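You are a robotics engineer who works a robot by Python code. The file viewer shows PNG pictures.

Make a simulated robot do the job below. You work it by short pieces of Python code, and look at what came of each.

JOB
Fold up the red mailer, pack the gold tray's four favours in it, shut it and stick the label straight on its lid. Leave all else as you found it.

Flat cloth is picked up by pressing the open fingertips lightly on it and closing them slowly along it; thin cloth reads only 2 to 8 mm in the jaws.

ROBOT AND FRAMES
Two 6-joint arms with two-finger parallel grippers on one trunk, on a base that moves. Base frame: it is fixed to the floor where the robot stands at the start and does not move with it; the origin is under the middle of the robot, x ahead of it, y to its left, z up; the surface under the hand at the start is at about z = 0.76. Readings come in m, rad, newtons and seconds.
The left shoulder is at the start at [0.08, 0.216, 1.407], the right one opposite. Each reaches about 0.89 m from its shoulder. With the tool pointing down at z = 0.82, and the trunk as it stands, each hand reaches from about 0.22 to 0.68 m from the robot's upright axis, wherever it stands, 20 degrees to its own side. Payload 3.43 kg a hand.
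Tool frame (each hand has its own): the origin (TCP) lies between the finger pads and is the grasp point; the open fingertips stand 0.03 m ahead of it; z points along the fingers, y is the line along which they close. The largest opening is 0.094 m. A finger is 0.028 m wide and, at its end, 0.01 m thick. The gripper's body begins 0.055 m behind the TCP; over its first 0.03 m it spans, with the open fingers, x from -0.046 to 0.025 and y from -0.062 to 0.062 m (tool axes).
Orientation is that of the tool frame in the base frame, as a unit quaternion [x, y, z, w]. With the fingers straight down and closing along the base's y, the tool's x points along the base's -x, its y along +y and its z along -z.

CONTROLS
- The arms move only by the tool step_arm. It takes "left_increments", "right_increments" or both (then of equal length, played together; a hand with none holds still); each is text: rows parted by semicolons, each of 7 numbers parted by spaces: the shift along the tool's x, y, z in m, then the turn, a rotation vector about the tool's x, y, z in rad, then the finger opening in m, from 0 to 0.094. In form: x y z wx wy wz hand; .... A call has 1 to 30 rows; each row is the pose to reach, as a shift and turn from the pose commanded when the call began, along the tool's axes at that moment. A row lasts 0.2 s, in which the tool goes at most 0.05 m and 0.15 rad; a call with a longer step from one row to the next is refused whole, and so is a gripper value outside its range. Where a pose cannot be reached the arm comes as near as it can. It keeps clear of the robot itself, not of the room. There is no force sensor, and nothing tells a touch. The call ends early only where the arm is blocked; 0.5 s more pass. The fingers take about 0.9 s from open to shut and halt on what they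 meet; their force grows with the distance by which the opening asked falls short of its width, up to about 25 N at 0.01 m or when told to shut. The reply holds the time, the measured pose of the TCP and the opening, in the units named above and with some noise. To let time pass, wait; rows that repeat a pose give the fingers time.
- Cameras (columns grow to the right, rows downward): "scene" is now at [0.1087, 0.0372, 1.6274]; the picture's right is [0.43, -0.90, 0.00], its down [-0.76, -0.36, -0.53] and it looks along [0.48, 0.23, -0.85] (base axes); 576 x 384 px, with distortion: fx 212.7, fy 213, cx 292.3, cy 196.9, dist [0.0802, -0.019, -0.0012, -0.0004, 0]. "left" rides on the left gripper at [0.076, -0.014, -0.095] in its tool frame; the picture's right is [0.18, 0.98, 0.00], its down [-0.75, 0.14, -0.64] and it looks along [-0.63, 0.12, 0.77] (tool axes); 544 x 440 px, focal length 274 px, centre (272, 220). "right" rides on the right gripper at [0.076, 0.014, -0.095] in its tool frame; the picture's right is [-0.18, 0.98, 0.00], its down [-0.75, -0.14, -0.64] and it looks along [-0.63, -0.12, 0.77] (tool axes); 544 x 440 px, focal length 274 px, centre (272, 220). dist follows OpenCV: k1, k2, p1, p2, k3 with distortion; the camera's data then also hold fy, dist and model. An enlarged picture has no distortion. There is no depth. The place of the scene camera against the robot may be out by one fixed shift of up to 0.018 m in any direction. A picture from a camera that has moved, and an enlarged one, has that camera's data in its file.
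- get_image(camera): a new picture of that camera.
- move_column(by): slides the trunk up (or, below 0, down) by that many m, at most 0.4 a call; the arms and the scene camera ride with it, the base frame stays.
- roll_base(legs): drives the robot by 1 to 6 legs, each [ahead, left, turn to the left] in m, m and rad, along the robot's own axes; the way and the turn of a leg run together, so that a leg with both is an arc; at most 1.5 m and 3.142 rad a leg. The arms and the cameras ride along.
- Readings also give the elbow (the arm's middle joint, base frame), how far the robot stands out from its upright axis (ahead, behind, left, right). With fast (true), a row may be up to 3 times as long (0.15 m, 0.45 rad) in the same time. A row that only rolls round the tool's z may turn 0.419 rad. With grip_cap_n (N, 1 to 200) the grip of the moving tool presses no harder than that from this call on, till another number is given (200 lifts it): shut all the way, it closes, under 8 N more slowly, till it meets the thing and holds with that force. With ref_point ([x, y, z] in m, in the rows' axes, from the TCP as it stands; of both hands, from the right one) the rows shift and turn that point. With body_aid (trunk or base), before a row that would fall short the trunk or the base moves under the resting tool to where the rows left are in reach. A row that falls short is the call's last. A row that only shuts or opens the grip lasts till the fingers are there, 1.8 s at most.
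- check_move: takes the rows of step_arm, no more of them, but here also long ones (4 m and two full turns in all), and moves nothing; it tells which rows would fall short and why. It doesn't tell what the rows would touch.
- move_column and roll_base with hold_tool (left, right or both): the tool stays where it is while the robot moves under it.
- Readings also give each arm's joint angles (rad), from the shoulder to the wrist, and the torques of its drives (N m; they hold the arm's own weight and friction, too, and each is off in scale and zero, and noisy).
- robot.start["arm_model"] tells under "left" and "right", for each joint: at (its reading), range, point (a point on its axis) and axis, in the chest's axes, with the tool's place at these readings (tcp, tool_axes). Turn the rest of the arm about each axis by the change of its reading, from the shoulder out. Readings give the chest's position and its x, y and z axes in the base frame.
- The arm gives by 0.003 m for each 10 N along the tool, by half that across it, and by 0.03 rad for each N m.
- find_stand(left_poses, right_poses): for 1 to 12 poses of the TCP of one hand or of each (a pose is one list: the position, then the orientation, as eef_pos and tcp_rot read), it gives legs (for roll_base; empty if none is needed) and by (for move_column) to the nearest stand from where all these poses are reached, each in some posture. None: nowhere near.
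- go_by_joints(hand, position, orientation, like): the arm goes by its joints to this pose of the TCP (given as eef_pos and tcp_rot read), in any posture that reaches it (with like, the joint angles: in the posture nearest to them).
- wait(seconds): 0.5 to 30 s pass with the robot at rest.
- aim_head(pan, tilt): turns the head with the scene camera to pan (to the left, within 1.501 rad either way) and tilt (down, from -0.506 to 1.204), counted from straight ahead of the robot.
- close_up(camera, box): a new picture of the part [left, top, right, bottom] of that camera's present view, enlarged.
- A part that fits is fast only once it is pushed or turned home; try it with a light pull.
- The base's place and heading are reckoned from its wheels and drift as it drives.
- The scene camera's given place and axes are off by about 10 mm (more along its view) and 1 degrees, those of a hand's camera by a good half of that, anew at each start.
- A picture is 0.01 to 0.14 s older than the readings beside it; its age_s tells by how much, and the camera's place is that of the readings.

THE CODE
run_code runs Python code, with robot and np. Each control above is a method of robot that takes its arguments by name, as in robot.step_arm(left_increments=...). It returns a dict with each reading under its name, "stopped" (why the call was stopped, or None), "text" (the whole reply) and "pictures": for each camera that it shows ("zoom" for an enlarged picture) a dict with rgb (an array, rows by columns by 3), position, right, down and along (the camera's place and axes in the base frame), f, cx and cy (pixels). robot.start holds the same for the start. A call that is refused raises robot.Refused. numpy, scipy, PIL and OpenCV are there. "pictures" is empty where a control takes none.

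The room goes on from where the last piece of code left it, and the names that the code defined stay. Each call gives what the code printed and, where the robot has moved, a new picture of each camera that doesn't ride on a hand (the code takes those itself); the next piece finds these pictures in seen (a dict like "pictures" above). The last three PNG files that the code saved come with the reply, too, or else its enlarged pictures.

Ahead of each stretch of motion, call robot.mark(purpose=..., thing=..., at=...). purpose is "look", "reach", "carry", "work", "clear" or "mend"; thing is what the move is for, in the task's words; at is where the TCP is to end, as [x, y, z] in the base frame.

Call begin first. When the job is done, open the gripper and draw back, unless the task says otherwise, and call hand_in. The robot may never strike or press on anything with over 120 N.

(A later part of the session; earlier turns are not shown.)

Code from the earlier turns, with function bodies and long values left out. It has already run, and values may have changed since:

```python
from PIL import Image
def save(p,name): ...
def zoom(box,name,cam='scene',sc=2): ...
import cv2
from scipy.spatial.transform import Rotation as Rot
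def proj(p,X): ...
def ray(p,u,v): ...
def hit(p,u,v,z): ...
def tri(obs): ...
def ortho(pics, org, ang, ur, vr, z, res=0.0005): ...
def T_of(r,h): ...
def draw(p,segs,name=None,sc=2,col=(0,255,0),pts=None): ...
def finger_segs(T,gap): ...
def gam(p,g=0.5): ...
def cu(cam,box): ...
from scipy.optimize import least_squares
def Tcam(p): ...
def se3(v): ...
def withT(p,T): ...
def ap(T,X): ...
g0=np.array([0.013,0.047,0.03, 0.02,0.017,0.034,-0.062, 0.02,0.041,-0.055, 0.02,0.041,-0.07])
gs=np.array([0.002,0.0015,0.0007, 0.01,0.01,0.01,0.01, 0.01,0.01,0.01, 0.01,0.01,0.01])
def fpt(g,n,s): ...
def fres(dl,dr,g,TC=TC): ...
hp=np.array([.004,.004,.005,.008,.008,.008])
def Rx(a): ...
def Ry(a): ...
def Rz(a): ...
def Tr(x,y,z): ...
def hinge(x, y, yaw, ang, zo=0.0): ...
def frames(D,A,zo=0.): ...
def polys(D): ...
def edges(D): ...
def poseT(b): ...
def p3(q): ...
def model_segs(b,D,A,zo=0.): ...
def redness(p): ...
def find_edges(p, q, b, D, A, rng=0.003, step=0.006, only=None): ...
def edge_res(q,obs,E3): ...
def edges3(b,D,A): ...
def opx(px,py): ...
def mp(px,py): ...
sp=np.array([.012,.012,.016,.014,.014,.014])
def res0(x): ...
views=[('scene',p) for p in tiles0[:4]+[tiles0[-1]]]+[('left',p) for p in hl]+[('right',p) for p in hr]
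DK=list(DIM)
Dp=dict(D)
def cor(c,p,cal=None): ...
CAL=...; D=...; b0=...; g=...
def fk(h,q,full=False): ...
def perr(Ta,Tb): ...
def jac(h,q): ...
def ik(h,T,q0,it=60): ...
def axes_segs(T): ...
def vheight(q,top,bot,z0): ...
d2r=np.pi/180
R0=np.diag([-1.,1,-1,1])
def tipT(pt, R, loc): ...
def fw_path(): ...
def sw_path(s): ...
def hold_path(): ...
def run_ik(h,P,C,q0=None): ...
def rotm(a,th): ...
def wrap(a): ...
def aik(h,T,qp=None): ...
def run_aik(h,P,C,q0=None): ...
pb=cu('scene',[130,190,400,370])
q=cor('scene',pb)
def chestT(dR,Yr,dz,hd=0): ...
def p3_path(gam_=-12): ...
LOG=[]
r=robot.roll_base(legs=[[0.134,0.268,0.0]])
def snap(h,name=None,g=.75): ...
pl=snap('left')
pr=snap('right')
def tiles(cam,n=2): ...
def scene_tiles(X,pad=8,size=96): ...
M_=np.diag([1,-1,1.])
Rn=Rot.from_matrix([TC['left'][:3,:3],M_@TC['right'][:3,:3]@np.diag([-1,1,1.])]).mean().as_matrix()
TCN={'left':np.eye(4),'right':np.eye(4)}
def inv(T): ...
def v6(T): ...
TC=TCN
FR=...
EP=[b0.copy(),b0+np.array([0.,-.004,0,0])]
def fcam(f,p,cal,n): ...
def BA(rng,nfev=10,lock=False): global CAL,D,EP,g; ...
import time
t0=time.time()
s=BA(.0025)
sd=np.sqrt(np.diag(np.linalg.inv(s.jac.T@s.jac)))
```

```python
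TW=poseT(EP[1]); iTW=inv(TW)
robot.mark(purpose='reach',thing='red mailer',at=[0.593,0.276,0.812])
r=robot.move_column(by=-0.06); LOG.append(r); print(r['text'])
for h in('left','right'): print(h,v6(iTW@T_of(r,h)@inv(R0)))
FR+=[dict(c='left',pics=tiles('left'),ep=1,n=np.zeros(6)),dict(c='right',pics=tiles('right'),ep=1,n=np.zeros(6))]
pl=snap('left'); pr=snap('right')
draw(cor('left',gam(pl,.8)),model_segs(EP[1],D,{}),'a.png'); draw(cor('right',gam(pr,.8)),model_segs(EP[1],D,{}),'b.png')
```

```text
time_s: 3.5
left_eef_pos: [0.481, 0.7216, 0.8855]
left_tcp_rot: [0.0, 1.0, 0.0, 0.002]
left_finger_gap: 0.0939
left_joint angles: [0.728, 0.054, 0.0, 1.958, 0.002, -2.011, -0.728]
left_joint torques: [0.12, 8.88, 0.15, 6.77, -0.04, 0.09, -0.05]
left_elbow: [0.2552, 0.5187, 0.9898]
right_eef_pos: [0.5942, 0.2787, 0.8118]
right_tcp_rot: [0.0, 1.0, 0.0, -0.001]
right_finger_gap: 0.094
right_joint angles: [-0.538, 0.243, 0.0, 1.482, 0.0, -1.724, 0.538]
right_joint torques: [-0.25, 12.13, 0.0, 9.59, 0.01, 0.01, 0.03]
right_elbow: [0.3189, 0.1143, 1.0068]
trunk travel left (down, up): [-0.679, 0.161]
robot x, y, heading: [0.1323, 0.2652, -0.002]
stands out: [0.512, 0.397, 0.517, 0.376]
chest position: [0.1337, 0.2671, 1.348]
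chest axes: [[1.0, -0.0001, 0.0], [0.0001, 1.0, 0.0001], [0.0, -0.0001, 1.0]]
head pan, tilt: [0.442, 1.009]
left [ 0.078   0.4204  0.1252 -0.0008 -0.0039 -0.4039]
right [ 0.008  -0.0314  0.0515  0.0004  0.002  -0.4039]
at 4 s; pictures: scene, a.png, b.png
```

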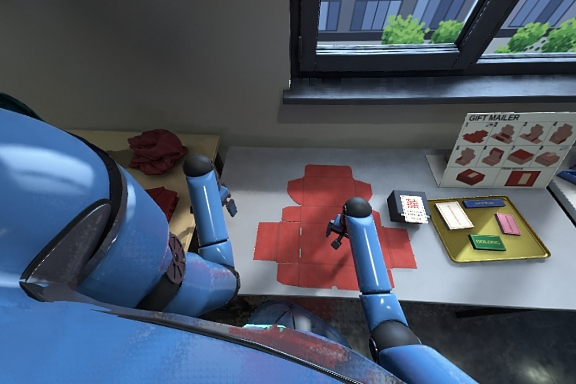

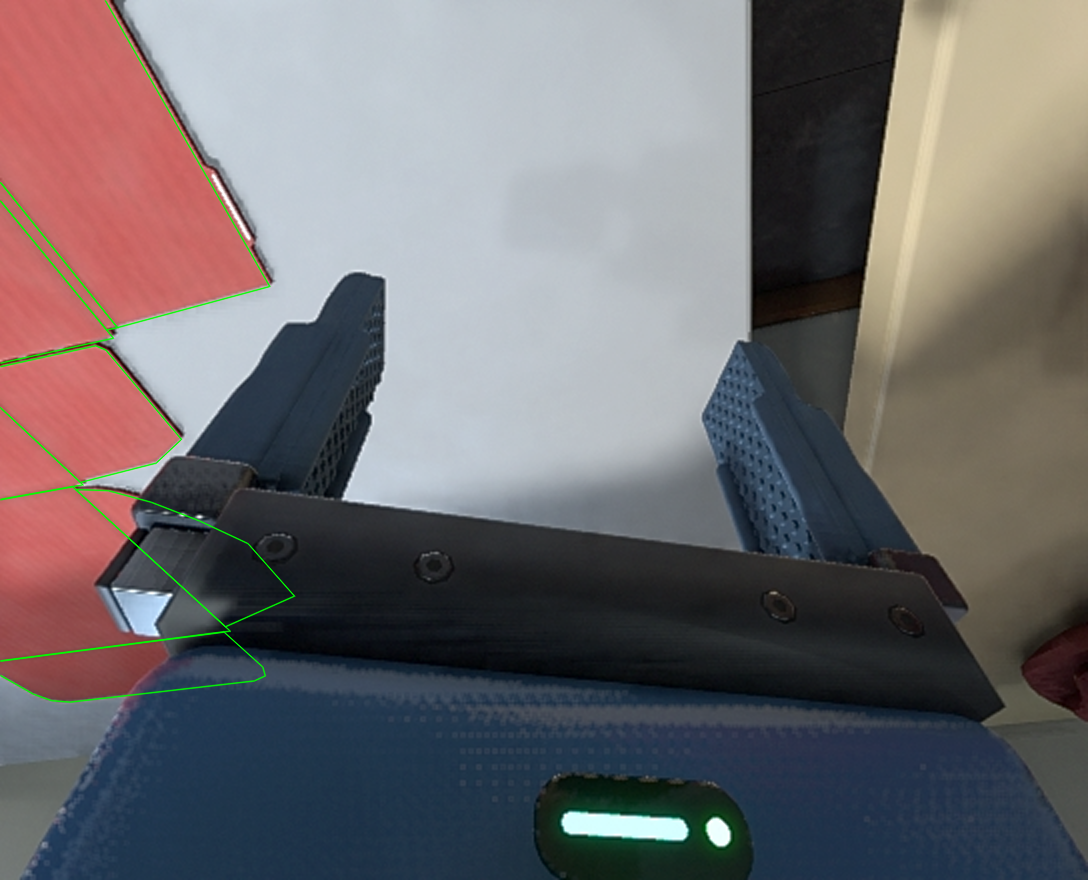

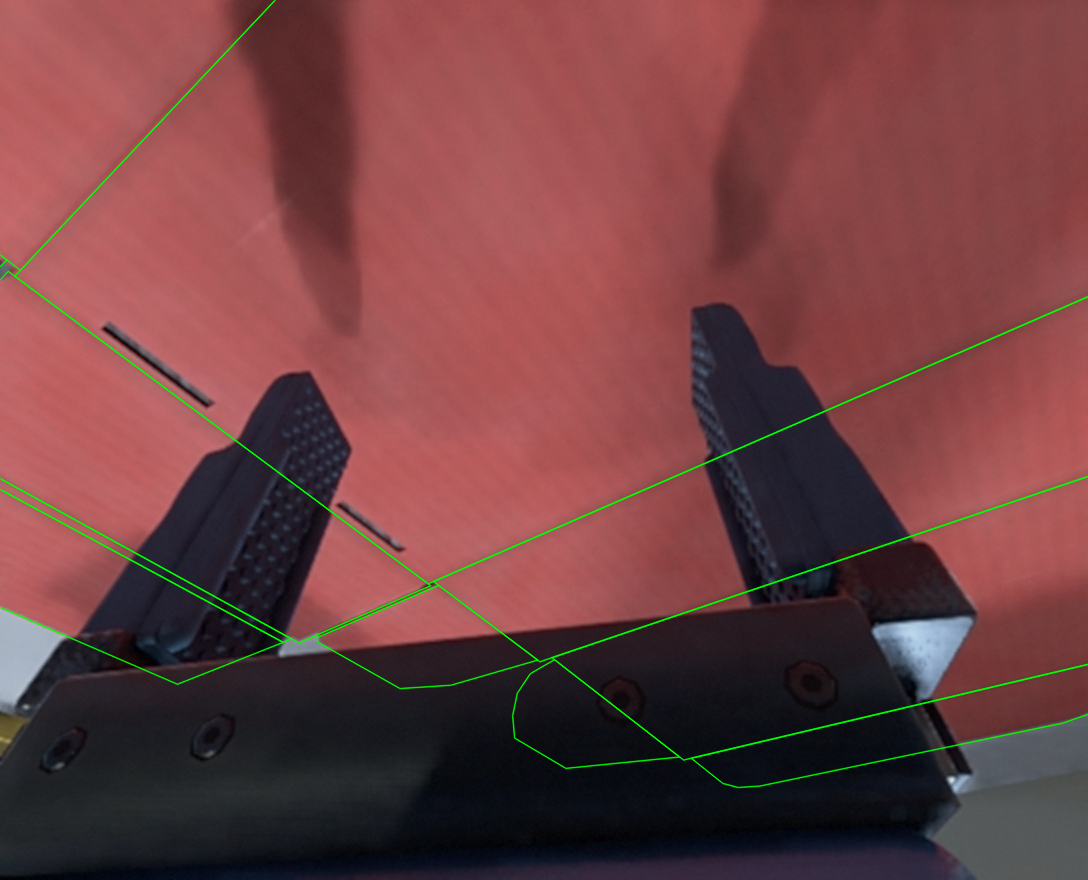

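```python
from scipy.spatial import cKDTree
from scipy.interpolate import CubicSpline, PchipInterpolator
def locate(c,pics,A_,B=None,free=(),rngs=(.004,.002,.002),sp_=(.003,.004),only=None,boxfree=False,verbose=True):
    """fit camera noise (and free angles / box pose); box pose B is in W. returns camera correction, angles, B"""
    B=np.zeros(4) if B is None else np.array(B,float); A_=dict(A_); n=np.zeros(6); B0=B.copy(); A0=dict(A_)
    def cam(p,n): return withT(p,iTW@Tcam(p)@se3(n)@se3(CAL[c]))
    for rng in rngs:
        obs=[find_edges(p,cam(p,n),B,D,A_,rng=rng,step=.004,only=only) for p in pics]
        def un(x):
            a=dict(A_); a.update(zip(free,x[9:])); return x[:6],a,B0+np.array([x[6],x[7],0,x[8]])
        def res(x):
            n_,a,b=un(x); E3=edges3(b,D,a); o=np.concatenate([edge_res(cam(p,n_),ob,E3)/.7 for p,ob in zip(pics,obs)]); o=np.sign(o)*np.sqrt(np.log1p(o**2))
            return np.r_[o,x[:3]/sp_[0],x[3:6]/sp_[1],x[6:9]/(np.array([.01,.01,.05]) if boxfree else 1e-6),(x[9:]-np.array([A0.get(k,0) for k in free]))/.3]
        s=least_squares(res,np.r_[n,(B-B0)[[0,1,3]],[A_.get(k,0) for k in free]],x_scale='jac',max_nfev=20); n,A_,B=un(s.x)
    N=sum(len(o) for o in obs); sd=np.sqrt(np.diag(np.linalg.inv(s.jac.T@s.jac)))
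    if verbose: print(c,'n',N,'med',round(float(np.median(np.abs(s.fun[:N]))),2),'noise',n,'sd',sd[:6],'B',B,{k:(round(A_[k]/d2r,1),round(sd[9+i]/d2r,1)) for i,k in enumerate(free)})
    tool=iTW@Tcam(pics[0])@se3(n)@inv(TC[c]) if c!='scene' else None
    return dict(n=n,A=A_,B=B,tool=tool,cam=lambda p:cam(p,n))
def wcam(c,p): return withT(p,iTW@Tcam(p)@se3(CAL[c]))
L=locate('left',FR[-2]['pics'],{}); print(v6(L['tool']@inv(R0)))
Rr=locate('right',FR[-1]['pics'],{}); print(v6(Rr['tool']@inv(R0)))
p=cu('left',[60,100,150,173]); q=L['cam'](p)
yy=D['b']+D['ho']+D['ws']+D['hi']
draw(gam(q,.6),[[[.062,yy,z],[D['ai2'],yy,z]] for z in(0,-.002,-.004)],'a.png')
p=cu('left',[20,160,110,233]); q=L['cam'](p); yy=D['bw']+D['le']
draw(gam(q,.6),[[[.09,yy,z],[.11,yy,z]] for z in(0,-.002,-.004)],'b.png')
```

```text
left n 188 med 0.11 noise [-0.0015  0.001  -0.0003 -0.001   0.003   0.0014] sd [0.0005 0.0003 0.0005 0.0014 0.0014 0.0011] B [-0.  0.  0. -0.] {}
[ 0.0798  0.4197  0.126   0.003  -0.0038 -0.4042]
right n 73 med 0.64 noise [ 0.001   0.0007 -0.0001 -0.0003 -0.0009  0.0024] sd [0.0005 0.0005 0.0004 0.002  0.0018 0.0015] B [-0. -0.  0.  0.] {}
[ 0.0068 -0.0311  0.0524  0.003   0.0003 -0.4047]
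at 4 s; pictures: a.png, b.png
```

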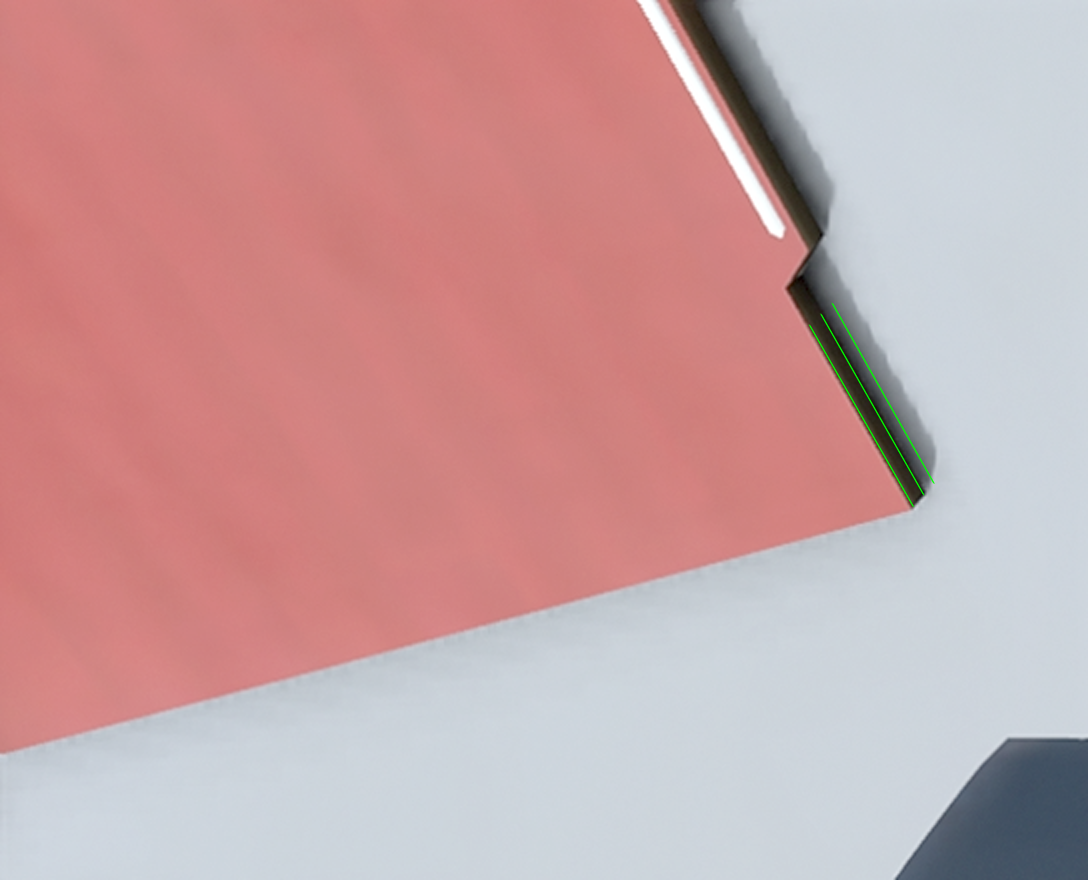

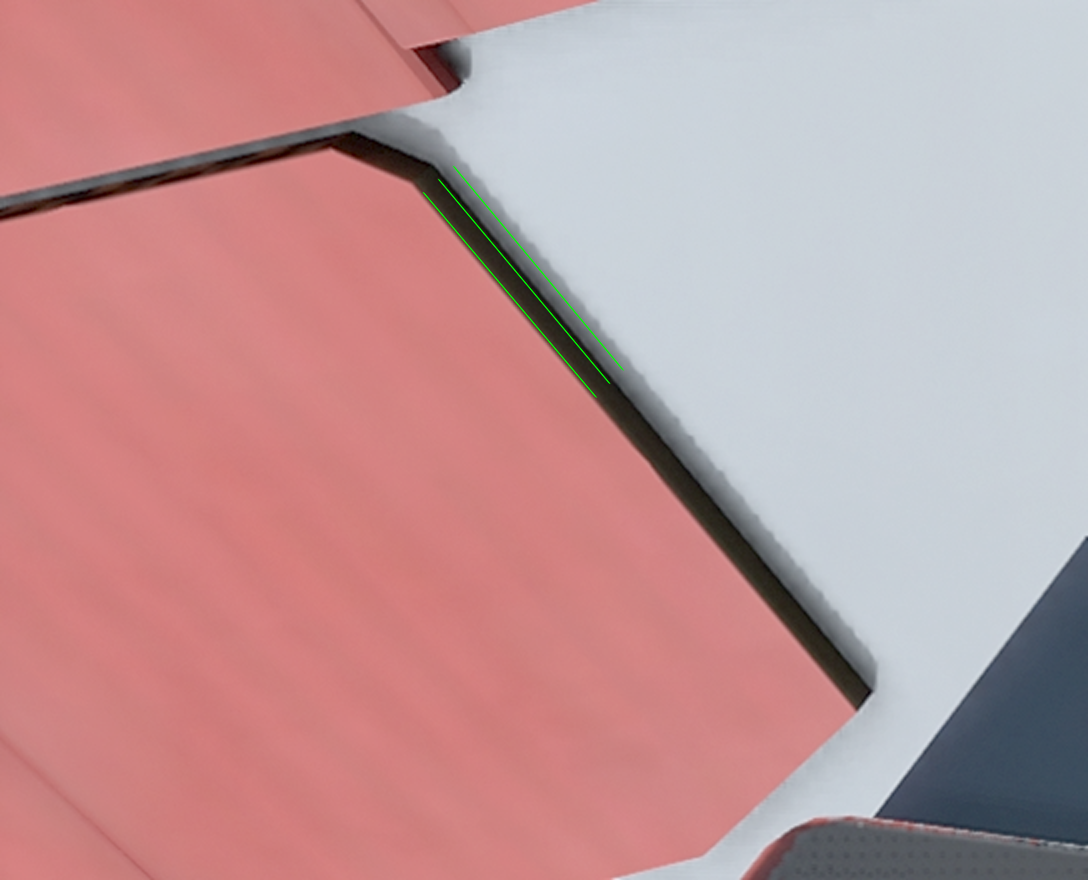

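```python
TH=.0025
def mk(p,R): T=np.eye(4); T[:3,:3]=R[:3,:3]; T[:3,3]=p; return T
CMD={'left':mk([.0790,.4200,.1253],Rz(-.404)@R0),'right':mk([.0075,-.0313,.0517],Rz(-.404)@R0)}
GAP={'left':.094,'right':.094}
CH=iTW@Tr(.1326,.2658,1.3475); QQ={h:np.array(LOG[-1][h+'_joint angles']) for h in CMD}
def boxpts(x,y,z,d=.008):
    g_=[np.linspace(a,b,max(2,int(np.ceil((b-a)/d))+1)) for a,b in(x,y,z)]; P=np.stack(np.meshgrid(*g_,indexing='ij'),-1); m=np.ones(P.shape[:3],bool); m[1:-1,1:-1,1:-1]=False; return P[m]
def sph(c,r,n=120):
    i=np.arange(n)+.5; ph=np.arccos(1-2*i/n); th=np.pi*(1+5**.5)*i; return np.array(c)+r*np.stack([np.cos(th)*np.sin(ph),np.sin(th)*np.sin(ph),np.cos(ph)],1)
def handpts(h,gap,part='all'):
    s=-1 if h=='left' else 1; f=[]
    for t in(1,-1):
        for x,y,z,d in(((-.014,.014),(gap/2,gap/2+.010),(.012,.03),.005),((-.014,.014),(gap/2,gap/2+.016),(-.04,.012),.008),((-.016,.016),(gap/2,gap/2+.016),(-.07,-.04),.008)):
            f.append(boxpts(x,y,z,d)*[1,t,1])
    b=[boxpts((-.024,.024),(-.047,.047),(-.073,-.054)),boxpts((-.027,.027),(-.044,.044),(-.125,-.073),.012),boxpts((-.046,-.027),(-.03,.03),(-.125,-.075),.012),
       sph([0,0,-.15],.042),sph([0,0,-.205],.05),sph([.086,s*.016,-.107],.022,50),sph([.055,s*.008,-.125],.01,12)]
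    return np.vstack(f if part=='f' else b if part=='b' else f+b)
def armpts(h,T,gap,q=None,part='all'):
    P=ap(T,handpts(h,gap,part))
    if q is not None:
        J=ap(CH,fk(h,q,True)[1]); P=np.vstack([P]+[sph(J[5]+(J[3]-J[5])*k,.05,40) for k in np.linspace(.12,1,8)])
    return P
def panelpts(B,A_,names=None,d=.004):
    F=frames(D,A_,-TH/2); T=poseT(B); out={}
    for n,Q in polys(D).items():
        if names and n not in names: continue
        Q=np.array(Q); lo=Q.min(0); hi=Q.max(0); G=np.stack(np.meshgrid(np.arange(lo[0],hi[0]+1e-9,d),np.arange(lo[1],hi[1]+1e-9,d)),-1).reshape(-1,2)
        c=(Q*1000).astype(np.float32); G=G[[cv2.pointPolygonTest(c,(float(x*1000),float(y*1000)),False)>=0 for x,y in G]]
        Ed=np.vstack([np.linspace(Q[i],Q[(i+1)%len(Q)],int(np.linalg.norm(Q[i]-Q[(i+1)%len(Q)])/.003)+2) for i in range(len(Q))])
        out[n]=ap(T@F[n],p3(np.vstack([G,Ed]))-[0,0,TH/2])
    return out
def clear(P,Q): return float(cKDTree(P).query(Q)[0].min())
def path(keys,ref=(0,0,0),v=.03,w=.11,n=None,ease=True):
    """smooth path of tool poses through keys (first is the start); ref: tool point that is interpolated"""
    ref=np.array(ref,float); P=np.array([ap(T,ref) for T in keys]); Rm=Rot.from_matrix([T[:3,:3] for T in keys])
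    dw=[(Rm[i].inv()*Rm[i+1]).magnitude() for i in range(len(keys)-1)]
    dp=[max(np.linalg.norm(P[i+1]-P[i]),np.linalg.norm(keys[i+1][:3,3]-keys[i][:3,3])) for i in range(len(keys)-1)]
    s=np.r_[0,np.cumsum([max(a/v,b/w,.3) for a,b in zip(dp,dw)])]
    q=Rm.as_quat()
    for i in range(1,len(q)):
        if q[i]@q[i-1]<0: q[i]*=-1
    fp=PchipInterpolator(s,P); fq=PchipInterpolator(s,q)
    N=n or int(np.ceil(s[-1]*(1.15 if ease else 1)))+(1 if ease else 0); u=np.arange(1,N+1)/N
    if ease: u=.7*u+.3*(3*u*u-2*u**3)
    return [tipT(fp(t),Rot.from_quat(fq(t)).as_matrix(),ref) for t in u*s[-1]]
def gaps(g0_,g1_,n,i0=0,i1=None):
    i1=n if i1 is None else i1; G=[]; cur=g0_
    for i in range(n):
        t=g0_+(g1_-g0_)*np.clip((i+1-i0)/max(i1-i0,1),0,1)
        if abs(t-cur)>=.0032 and (abs(g1_-t)>=.0032 or abs(g1_-t)<1e-9): cur=t
        G.append(cur)
    G[-1]=g1_; return G
def verify(mv,tag=''):
    for h,(P,G) in mv.items():
        Q,M=run_aik(h,P,CH,QQ[h]); T=[CMD[h]]+P; st=np.array([[np.linalg.norm(v6(inv(a)@b)[:3]),np.linalg.norm(v6(inv(a)@b)[3:])] for a,b in zip(T,T[1:])])
        zmin=min(ap(t,handpts(h,g_))[:,2].min() for t,g_ in zip(P,G))
        print(tag,h,'rows',len(P),'step',st.max(0),'margin %.2f j%d row%d'%(M.min(),M.min(0).argmin(),M.min(1).argmin()),'dq',np.abs(np.diff(np.vstack([QQ[h],Q]),axis=0)).max().round(2),'zmin %.4f'%zmin)
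    N=max(len(P) for P,G in mv.values()); S={}
    for h in CMD:
        P,G=mv.get(h,([CMD[h]],[GAP[h]])); P=P+[P[-1]]*(N-len(P)); G=G+[G[-1]]*(N-len(G)); Q=run_aik(h,P,CH,QQ[h])[0]; S[h]=[armpts(h,t,g_,q) for t,g_,q in zip(P,G,Q)]
    d=[clear(a,b) for a,b in zip(S['left'],S['right'])]; print(tag,'arm-arm %.3f row %d'%(min(d),np.argmin(d)))
def play(mv,cap=None,quiet=False):
    N=max(len(P) for P,G in mv.values()); mv={h:(list(P)+[P[-1]]*(N-len(P)),list(G)+[G[-1]]*(N-len(G))) for h,(P,G) in mv.items()}
    k=int(np.ceil(N/30)); cuts=np.linspace(0,N,k+1).round().astype(int)
    for i0,i1 in zip(cuts,cuts[1:]):
        kw={}
        for h,(P,G) in mv.items():
            iC=inv(CMD[h]); kw[h+'_increments']='; '.join(' '.join('%.5f'%x for x in np.r_[v6(iC@T),min(max(g_,0),.094)]) for T,g_ in zip(P[i0:i1],G[i0:i1]))
        if cap is not None: kw['grip_cap_n']=cap
        r=robot.step_arm(**kw); LOG.append(r)
        for h,(P,G) in mv.items(): CMD[h]=P[i1-1].copy(); GAP[h]=G[i1-1]
        for h in CMD: QQ[h]=np.array(r[h+'_joint angles'])
        if r['stopped']: print('STOPPED',r['stopped']); print(r['text']); break
    if not quiet: report(r)
    return r
def report(r):
    print('t',r['time_s'],'trunk',r['trunk travel left (down, up)'])
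    for h in CMD:
        e=perr(CMD[h],iTW@T_of(r,h)); print(' ',h,'cmd',CMD[h][:3,3],'err mm',np.round(e[:3]*1000,1),'rot',np.round(e[3:],3),'gap',r[h+'_finger_gap'],'tq',r[h+'_joint torques'])
def mark(purpose,thing,T): robot.mark(purpose=purpose,thing=thing,at=[float(x) for x in ap(TW,T[:3,3])])
XF=.255; YF=D['lw']+D['df']
RH=Ry(-4*d2r)@R0
H1=tipT([0-.014,-.05,-.0045],RH,[.014,0,.03]); H0=Tr(0,0,.012)@H1
PR_=path([CMD['right'],H0,H1],v=.006,w=.07)
GS=.086
L1=tipT([XF,YF+.003,.004],Rx(-4*d2r)@R0,[0,GS/2,.03]); L0=Tr(-.015,.012,.03)@L1
PL_=path([CMD['left'],L0,L1],v=.032)
mv={'left':(PL_,gaps(.094,GS,len(PL_),0,3)),'right':(PR_,[.094]*len(PR_))}
verify(mv)
mark('reach','red mailer',L1); r=play(mv)
pics=tiles('left'); L=locate('left',pics,{}); print(perr(CMD['left'],L['tool']))
picsR=tiles('right'); Rr=locate('right',picsR,{}); print(perr(CMD['right'],Rr['tool']))
draw(L['cam'](gam(snap('left'),.8)),model_segs(np.zeros(4),D,{}),'a.png'); draw(Rr['cam'](gam(snap('right'),.8)),model_segs(np.zeros(4),D,{}),'b.png')
```

```text
left rows 14 step [0.0303 0.0511] margin -0.01 j4 row0 dq 0.13 zmin 0.0033
 right rows 11 step [0.0042 0.0726] margin 0.29 j4 row0 dq 0.08 zmin -0.0045
 arm-arm 0.186 row 13
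t 7.4 trunk [-0.679, 0.161]
  left cmd [0.255  0.1509 0.0369] err mm [-0.8  0.  -0.8] rot [-0.    -0.004 -0.003] gap 0.0862 tq [0.01, 18.45, 0.3, 7.47, 0.06, 0.03, -0.1]
  right cmd [-0.0021 -0.05    0.0264] err mm [-1.4 -1.1  7.1] rot [ 0.001  0.002 -0.003] gap 0.0938 tq [-1.1, 5.2, 0.27, 2.24, 0.31, 0.31, 0.02]
left n 90 med 0.1 noise [-0.0009 -0.0006 -0.002  -0.0001  0.0022  0.001 ] sd [0.0005 0.0006 0.0005 0.0034 0.0026 0.0012] B [ 0.  0.  0. -0.] {}
[-0.0005 -0.001   0.001   0.0001 -0.0017 -0.0027]
right n 76 med 0.4 noise [-0.0011 -0.0009  0.0002 -0.0005 -0.0014  0.0027] sd [0.0003 0.0003 0.0003 0.0015 0.0007 0.0004] B [0. 0. 0. 0.] {}
[-0.0012 -0.0001  0.0074  0.0013  0.0048 -0.0053]
at 7 s; pictures: scene, a.png, b.png
```

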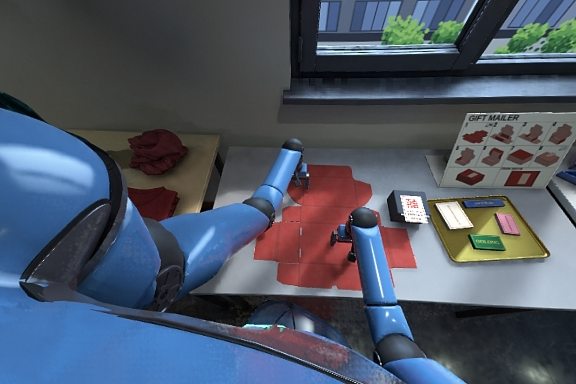

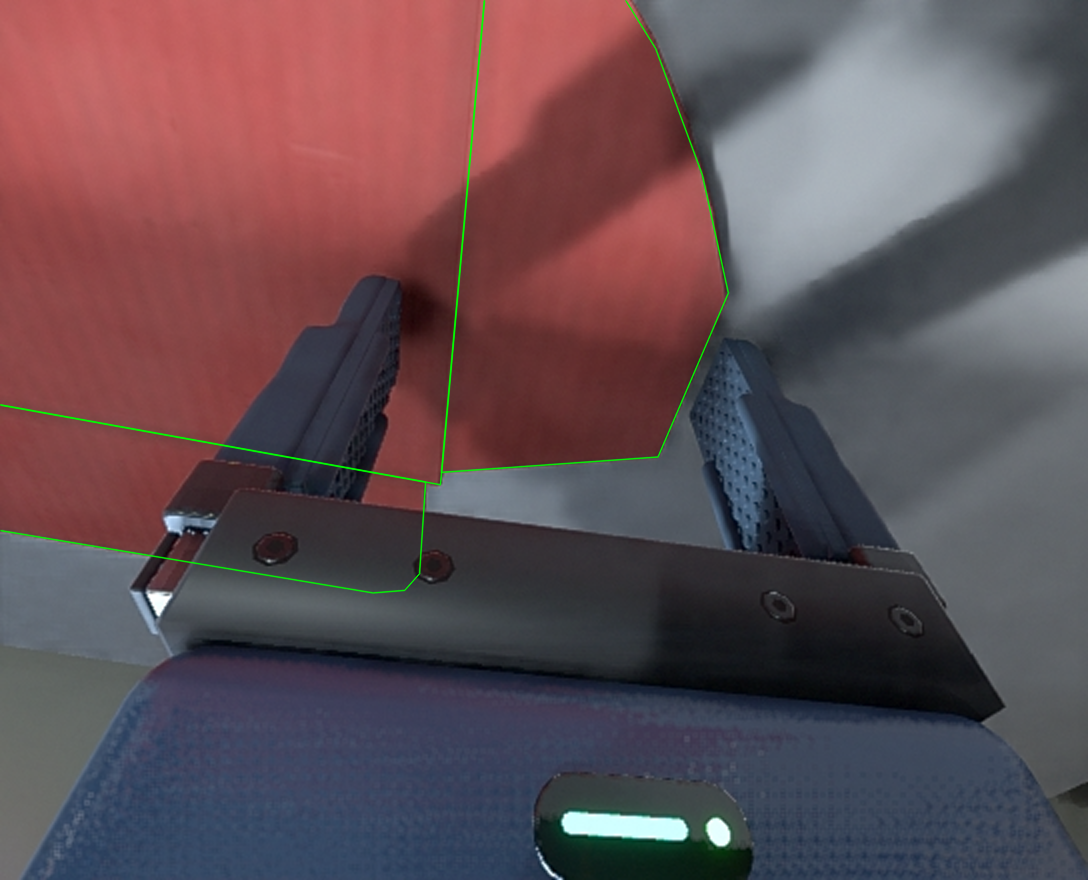

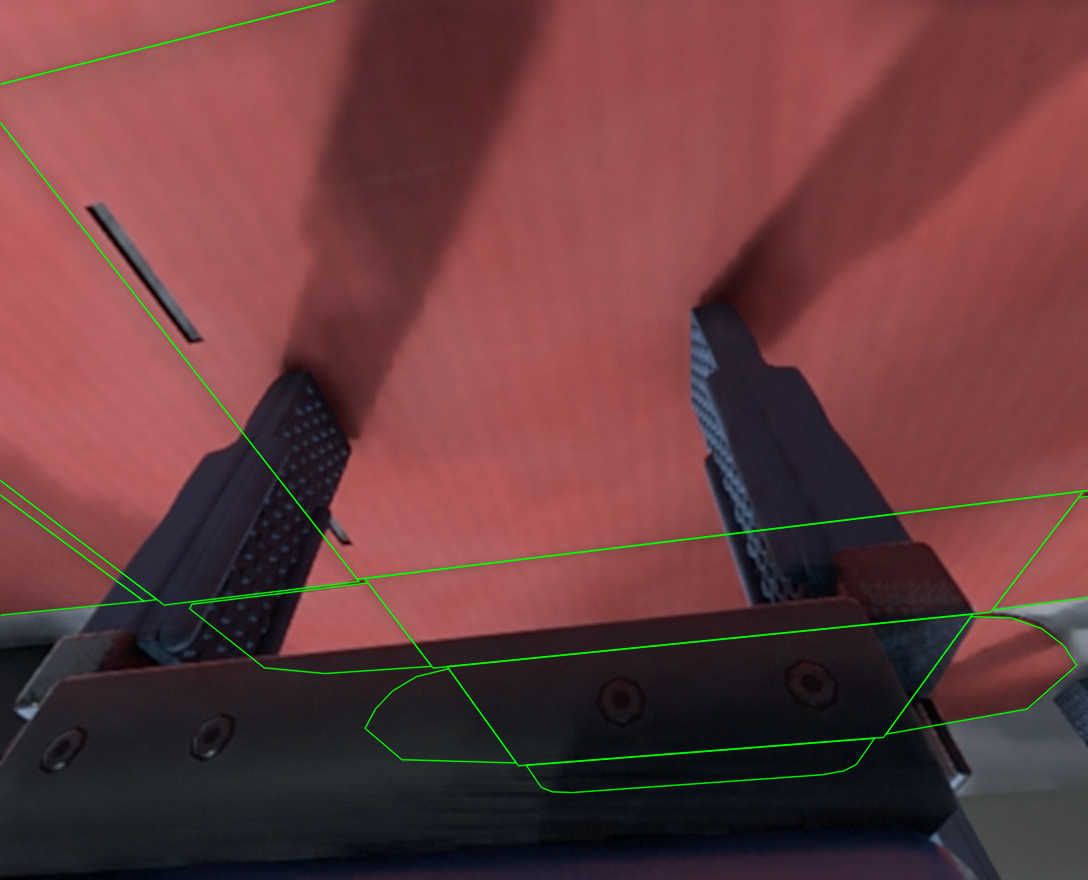

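```python
pa=cu('right',[115,160,205,233]); pb=cu('right',[315,125,405,198])
pc_=cu('left',[320,140,410,213]); pd=cu('left',[160,115,250,188])
Image.fromarray(np.vstack([np.hstack([gam(pa,.6)['rgb'],gam(pb,.6)['rgb']]),np.hstack([gam(pd,.6)['rgb'],gam(pc_,.6)['rgb']])])).save('a.png')
p=cu('scene',[310,215,406,279]); draw(wcam('scene',gam(p,.7)),model_segs(np.zeros(4),D,{})+finger_segs(iTW@T_of(r,'right'),.094),'b.png')
print(r['text'])
```

```text
time_s: 7.4
left_eef_pos: [0.7489, 0.5431, 0.7964]
left_tcp_rot: [-0.199, 0.979, -0.034, 0.009]
left_finger_gap: 0.0862
left_joint angles: [0.138, 0.555, 0.0, 0.951, 0.068, -1.485, 0.258]
left_joint torques: [0.01, 18.45, 0.3, 7.47, 0.06, 0.03, -0.1]
left_elbow: [0.4332, 0.5131, 1.0591]
right_eef_pos: [0.5914, 0.256, 0.7938]
right_tcp_rot: [-0.199, 0.979, 0.007, 0.033]
right_finger_gap: 0.0938
right_joint angles: [-0.499, 0.175, 0.0, 1.515, -0.005, -1.623, 0.098]
right_joint torques: [-1.1, 5.2, 0.27, 2.24, 0.31, 0.31, 0.02]
right_elbow: [0.3019, 0.0975, 0.9946]
left joints allow a turn about the tool's z of: [3.142, -2.618]
right joints allow a turn about the tool's z of: [2.793, -2.967]
trunk travel left (down, up): [-0.679, 0.161]
robot x, y, heading: [0.1323, 0.2652, -0.002]
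stands out: [0.663, 0.397, 0.375, 0.376]
chest position: [0.1305, 0.2658, 1.3486]
chest axes: [[1.0, -0.0001, 0.0014], [0.0001, 1.0, 0.0001], [-0.0014, -0.0001, 1.0]]
head pan, tilt: [0.442, 1.009]
at 7 s; pictures: a.png, b.png
```

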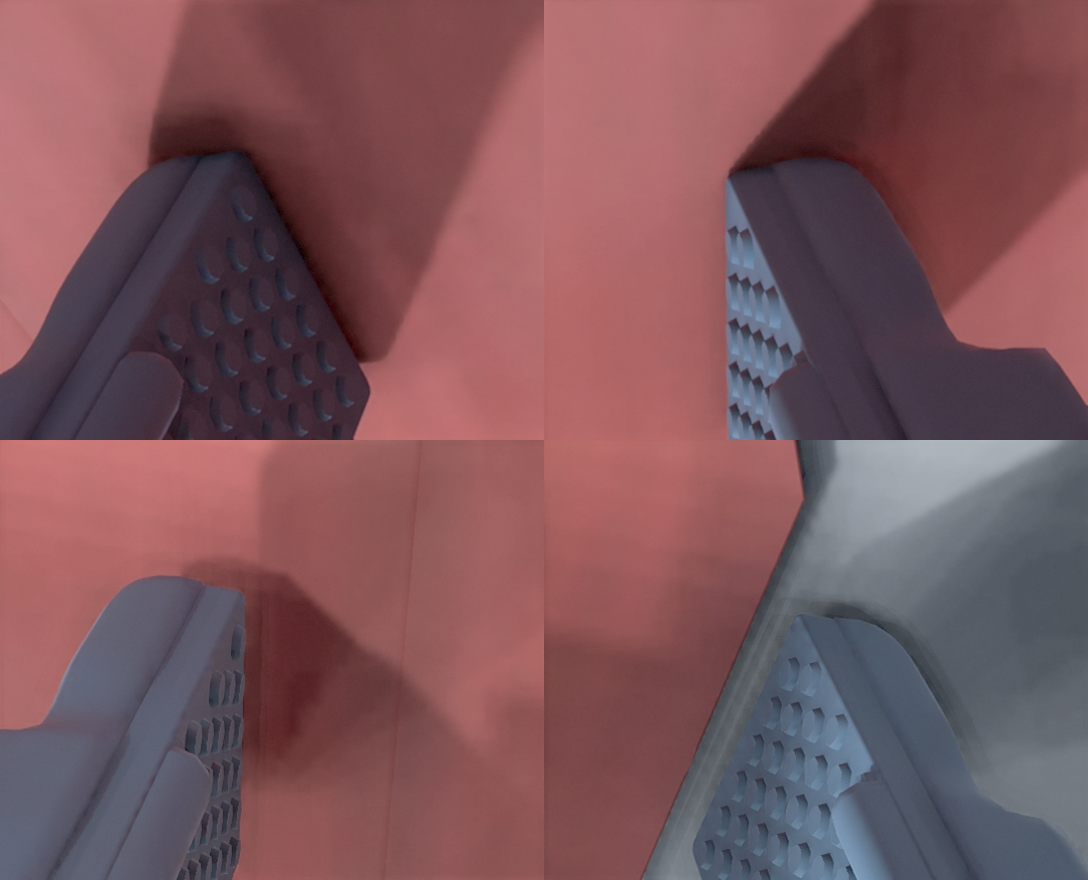

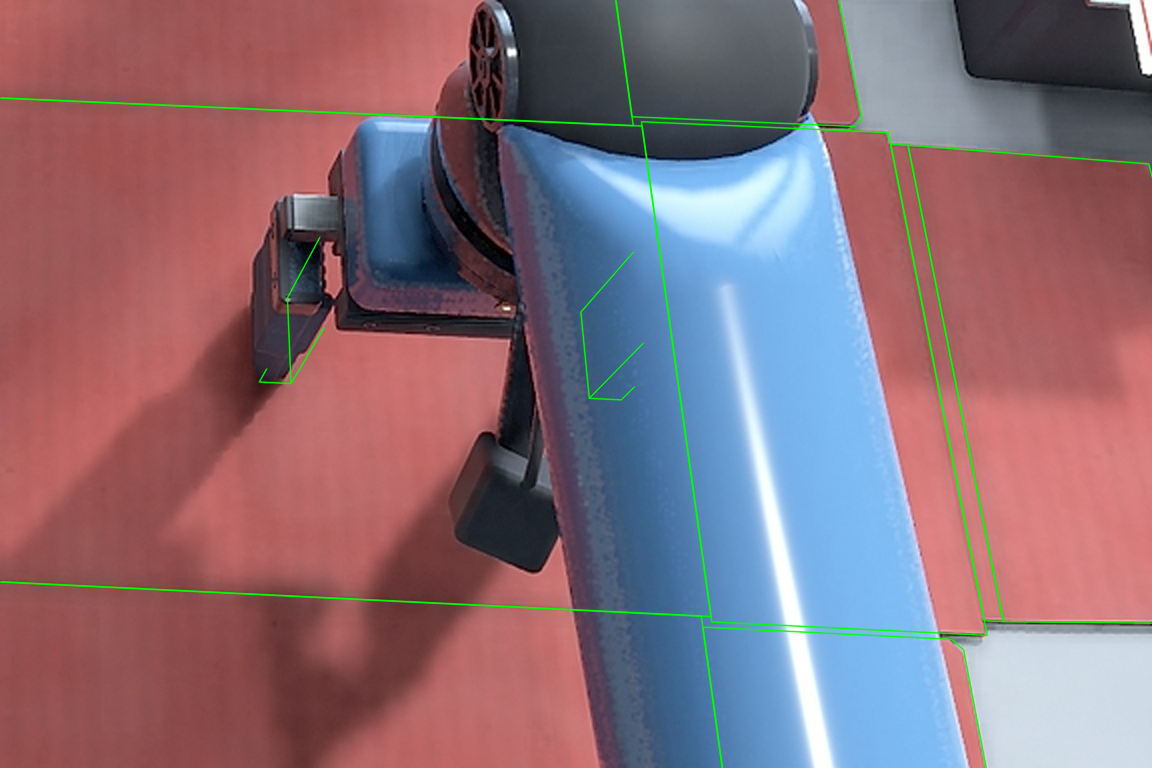

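```python
FR+=[dict(c='left',pics=pics,ep=1,n=np.zeros(6)),dict(c='right',pics=picsR,ep=1,n=np.zeros(6),touch=[(.0136,.048,.03),(.0136,-.048,.03)])]
gs[1]=.002; gs[2]=.0003
def BA(rng,nfev=10):
    global CAL,EP,D,g
    for f in FR:
        if not f.get('fixed'): f['obs']=[find_edges(p,fcam(f,p,CAL,f['n']),EP[f['ep']],D,f.get('A',{}),rng=rng,only=f.get('only')) for p in f['pics']]
    ne=len(EP); nf=len(FR)
    def un(x):
        i=18; cal={'left':x[:6],'right':x[6:12],'scene':x[12:18]}; ep=x[i:i+4*ne].reshape(ne,4); i+=4*ne; D_=dict(zip(DK,x[i:i+len(DK)])); i+=len(DK); g_=x[i:i+13]; i+=13
        return cal,ep,D_,g_,x[i:].reshape(nf,6)
    def res(x):
        cal,ep,D_,g_,N=un(x); out=[]; cache={}; tc=[]
        for f,n in zip(FR,N):
            key=(f['ep'],id(f.get('A')))
            if key not in cache: cache[key]=edges3(ep[f['ep']],D_,f.get('A',{}))
            out+=[edge_res(fcam(f,p,cal,n),o,cache[key])/.7 for p,o in zip(f['pics'],f['obs'])]
            if 'touch' in f: tc+=list((ap(Tcam(f['pics'][0])@se3(n)@inv(TC[f['c']]),f['touch'])[:,2]-ep[f['ep']][2]+.0001)/.0002)
        out=np.concatenate(out); out=np.sign(out)*np.sqrt(np.log1p(out**2))
        return np.concatenate([out,tc,fres(cal['left'],cal['right'],g_,TC),cal['left']/hp,cal['right']/hp,cal['scene']/sp,(g_-g0)/gs,np.array([D_[k]-Dp[k] for k in DK])/.004,(N/np.array([.0008]*3+[.002]*3)).ravel(),(ep[:,2]-ep[0,2])/.0003])
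    x0=np.r_[CAL['left'],CAL['right'],CAL['scene'],np.ravel(EP),[D[k] for k in DK],g,np.ravel([f['n'] for f in FR])]
    s=least_squares(res,x0,x_scale='jac',max_nfev=nfev)
    CAL,ep,D,g,N=un(s.x); EP=list(ep)
    for f,n in zip(FR,N): f['n']=n
    n=[sum(len(o) for o in f['obs']) for f in FR]; print(n,np.median(np.abs(s.fun[:sum(n)])))
    return s
t0=time.time(); s=BA(.003,14); print(time.time()-t0)
sd=np.sqrt(np.diag(np.linalg.inv(s.jac.T@s.jac)))
print(CAL,sd[:18]); print(EP,sd[18:26]); print({k:round(float(v)*1000,1) for k,v in D.items()},sd[26:28]); print(g); print(np.array([f['n'] for f in FR]))
Image.fromarray(pa['rgb']).save('a.png')
```

```text
[660, 382, 195, 404, 143, 167, 124, 48, 59, 49] 0.1595761610562167
38.861764669418335
{'left': array([-0.0044,  0.0034, -0.01  ,  0.0012, -0.0002, -0.0019]), 'right': array([ 0.0093, -0.0077,  0.0012, -0.0053,  0.0095, -0.0009]), 'scene': array([-0.0095,  0.0026,  0.0101,  0.0068, -0.0068, -0.0084])} [0.0002 0.0002 0.0005 0.0012 0.0011 0.0009 0.0002 0.0002 0.0004 0.0011 0.0011 0.0009 0.0009 0.001  0.0014 0.0016 0.0016 0.0016]
[array([0.5728, 0.3075, 0.7635, 0.4032]), array([0.5724, 0.3048, 0.7636, 0.4045])] [0.0007 0.0006 0.0005 0.0013 0.0005 0.0004 0.0004 0.001 ]
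{'a': 81.4, 'b': 127.7, 'h': 81.0, 'bw': 124.7, 'e0': 3.3, 'le': 77.4, 'e1': 79.0, 'lc': 52.6, 'e2': 75.2, 'e3': 63.0, 'ho': 82.5, 'ao': 83.0, 'ws': 5.7, 'ai': 78.6, 'ai2': 75.6, 'hi': 79.1, 'ld': 159.1, 'lw': 117.6, 'tk': 75.2, 'tw': 112.2, 'df': 71.0, 'd0': 2.4, 'd1': 68.4, 'd2': 127.7, 'd3': 152.9, 'sy0': 119.4, 'sy1': 124.1, 'sx0': 26.2, 'sx1': 60.1} [0.0016 0.0035]
[ 0.0139  0.0483  0.0299  0.0244  0.0219  0.0399 -0.0647  0.0239  0.0478 -0.0558  0.024   0.0476 -0.075 ]
[[-0.0004 -0.0003 -0.0002 -0.0001 -0.0002 -0.0001]
 [ 0.0002  0.0001 -0.     -0.0001 -0.001  -0.0012]
 [-0.0006  0.      0.0001  0.0004 -0.0013 -0.0018]
 [ 0.0003  0.0003  0.0003  0.0003  0.0001 -0.0001]
 [ 0.0005  0.0001  0.0002 -0.0009  0.0012  0.0009]
 [ 0.     -0.0006  0.0001  0.0003 -0.0001 -0.0017]
 [-0.0005  0.0008  0.0003  0.      0.0013  0.0002]
 [ 0.0004  0.0005  0.0001 -0.0009  0.0003  0.0004]
 [ 0.0008 -0.0003 -0.0011  0.0001  0.0008  0.0003]
 [-0.0005 -0.0005  0.0004 -0.0005 -0.0009  0.0018]]
at 7 s; pictures: a.png
```

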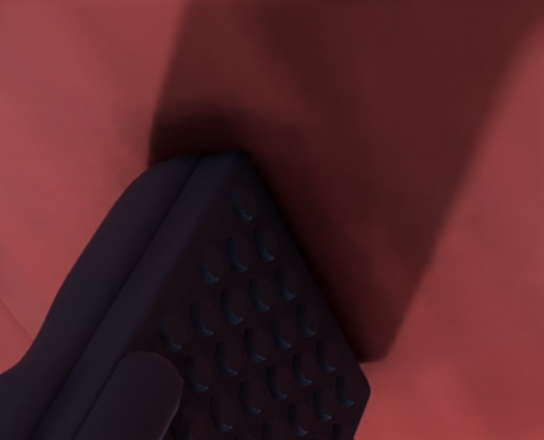

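```python
def reframe(Tnew):
    global TW,iTW,CH
    M=inv(Tnew)@TW
    for h in CMD: CMD[h]=M@CMD[h]
    CH=M@CH; TW=Tnew; iTW=inv(TW)
reframe(poseT(EP[1])); YF=D['lw']+D['df']
L=locate('left',pics,{},sp_=(.002,.003)); print(perr(CMD['left'],L['tool']), perr(CMD['left'],iTW@T_of(r,'left')))
tipL=ap(L['tool'],[[.014,GS/2,.03],[-.014,GS/2,.03]]); print(tipL,YF)
# adopt the vision position for the left hand, keep the mean of the rotation estimates
e=perr(CMD['left'],L['tool']); CMD['left']=mk(L['tool'][:3,3],se3(np.r_[0,0,0,0,-.003,-.003])@CMD['left'])
Lc=tipT([XF,YF+.0015,-.0022],Rx(-3*d2r)@R0,[0,GS/2,.03])
P=path([CMD['left'],Lc],n=3)
mark('reach','red mailer',Lc)
r=play({'left':(P+[Lc]*3,[GS]*3+[.074]*3)},cap=3)
pc_=cu('left',[300,130,400,211]); Image.fromarray(gam(pc_,.6)['rgb']).resize((1088,880)).save('a.png')
pics=tiles('left'); L=locate('left',pics,{},sp_=(.002,.003)); print(perr(CMD['left'],L['tool']))
Image.fromarray(gam(pc_,.6)['rgb']).resize((1088,880)).save('a.png')
```

```text
left n 90 med 0.1 noise [ 0.0006 -0.0003 -0.0013 -0.      0.0014  0.0005] sd [0.0004 0.0005 0.0004 0.0027 0.0022 0.001 ] B [ 0. -0.  0. -0.] {}
[-0.0002  0.0005  0.0005 -0.0008 -0.0018 -0.0027] [-0.0008  0.     -0.0008 -0.0005 -0.0041 -0.0027]
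[[0.2428 0.1909 0.0012]
 [0.2708 0.1908 0.0012]] 0.18857323519575558
t 10.2 trunk [-0.679, 0.161]
  left cmd [0.255  0.1487 0.03  ] err mm [-0.2 -1.   0.1] rot [ 0.008 -0.005 -0.002] gap 0.0754 tq [-2.09, 18.68, -0.01, 7.51, 1.07, 0.25, 0.03]
  right cmd [-0.0004 -0.0512  0.0231] err mm [-0.9 -1.1  7.1] rot [ 0.001  0.002 -0.007] gap 0.0938 tq [-1.4, 4.99, 0.29, 2.64, 1.07, 0.29, -0.01]
left n 40 med 0.11 noise [ 0.0004 -0.0013  0.0007  0.0005  0.0001 -0.0031] sd [0.0017 0.0005 0.0015 0.0028 0.0028 0.0019] B [ 0. -0.  0. -0.] {}
[ 0.      0.     -0.0009  0.0046 -0.0038  0.0019]
at 10 s; pictures: scene, a.png
```

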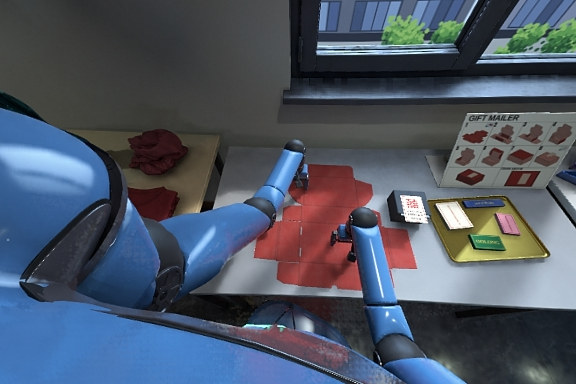

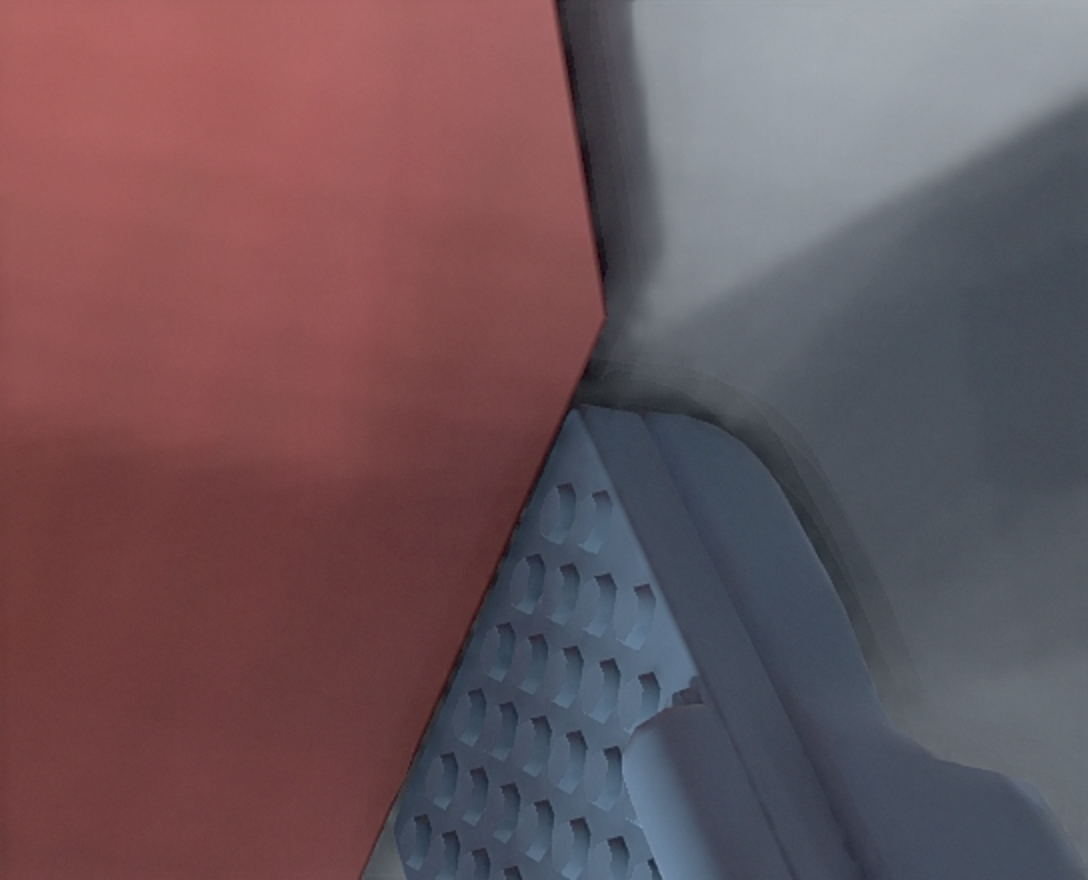

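```python
REF=[0,.037,.0288]
p0=ap(CMD['left'],REF); print(p0)
def scoopT(h,dy,ph,gam_,slide=0.,dx=0.):
    R=Rx(-ph*d2r)@R0@Ry(gam_*d2r); T=tipT(p0+[dx,-dy,h],R,REF); return mk(T[:3,3]+slide*(Rx(-ph*d2r)@R0)[:3,2],R)
K=[CMD['left'],scoopT(.004,.0001,4,0),scoopT(.010,.0005,13,0),scoopT(.017,.0012,30,0)]
P=path(K,ref=REF,v=.003,w=.1); mv={'left':(P,[.074]*len(P))}; verify(mv)
mark('work','red mailer',P[-1]); r=play(mv)
pl=snap('left'); draw(wcam('left',gam(pl,.7)),model_segs(np.zeros(4),D,{}),'a.png')
p=cu('scene',[262,150,358,214]); draw(wcam('scene',gam(p,.7)),model_segs(np.zeros(4),D,{}),'b.png')
```

```text
[ 0.255   0.1841 -0.0007]
 left rows 15 step [0.0027 0.0408] margin 0.49 j4 row11 dq 0.04 zmin -0.0008
 arm-arm 0.183 row 0
t 13.5 trunk [-0.679, 0.161]
  left cmd [0.255  0.1653 0.0598] err mm [-0.  -1.1  0.5] rot [ 0.002 -0.003  0.005] gap 0.0745 tq [-0.41, 16.88, 0.37, 7.37, 0.67, 0.11, -0.08]
  right cmd [-0.0004 -0.0512  0.0231] err mm [-0.9 -1.1  7.1] rot [ 0.001  0.002 -0.007] gap 0.0938 tq [-1.58, 4.71, 0.54, 2.34, 1.08, 0.33, -0.13]
at 14 s; pictures: scene, a.png, b.png
```

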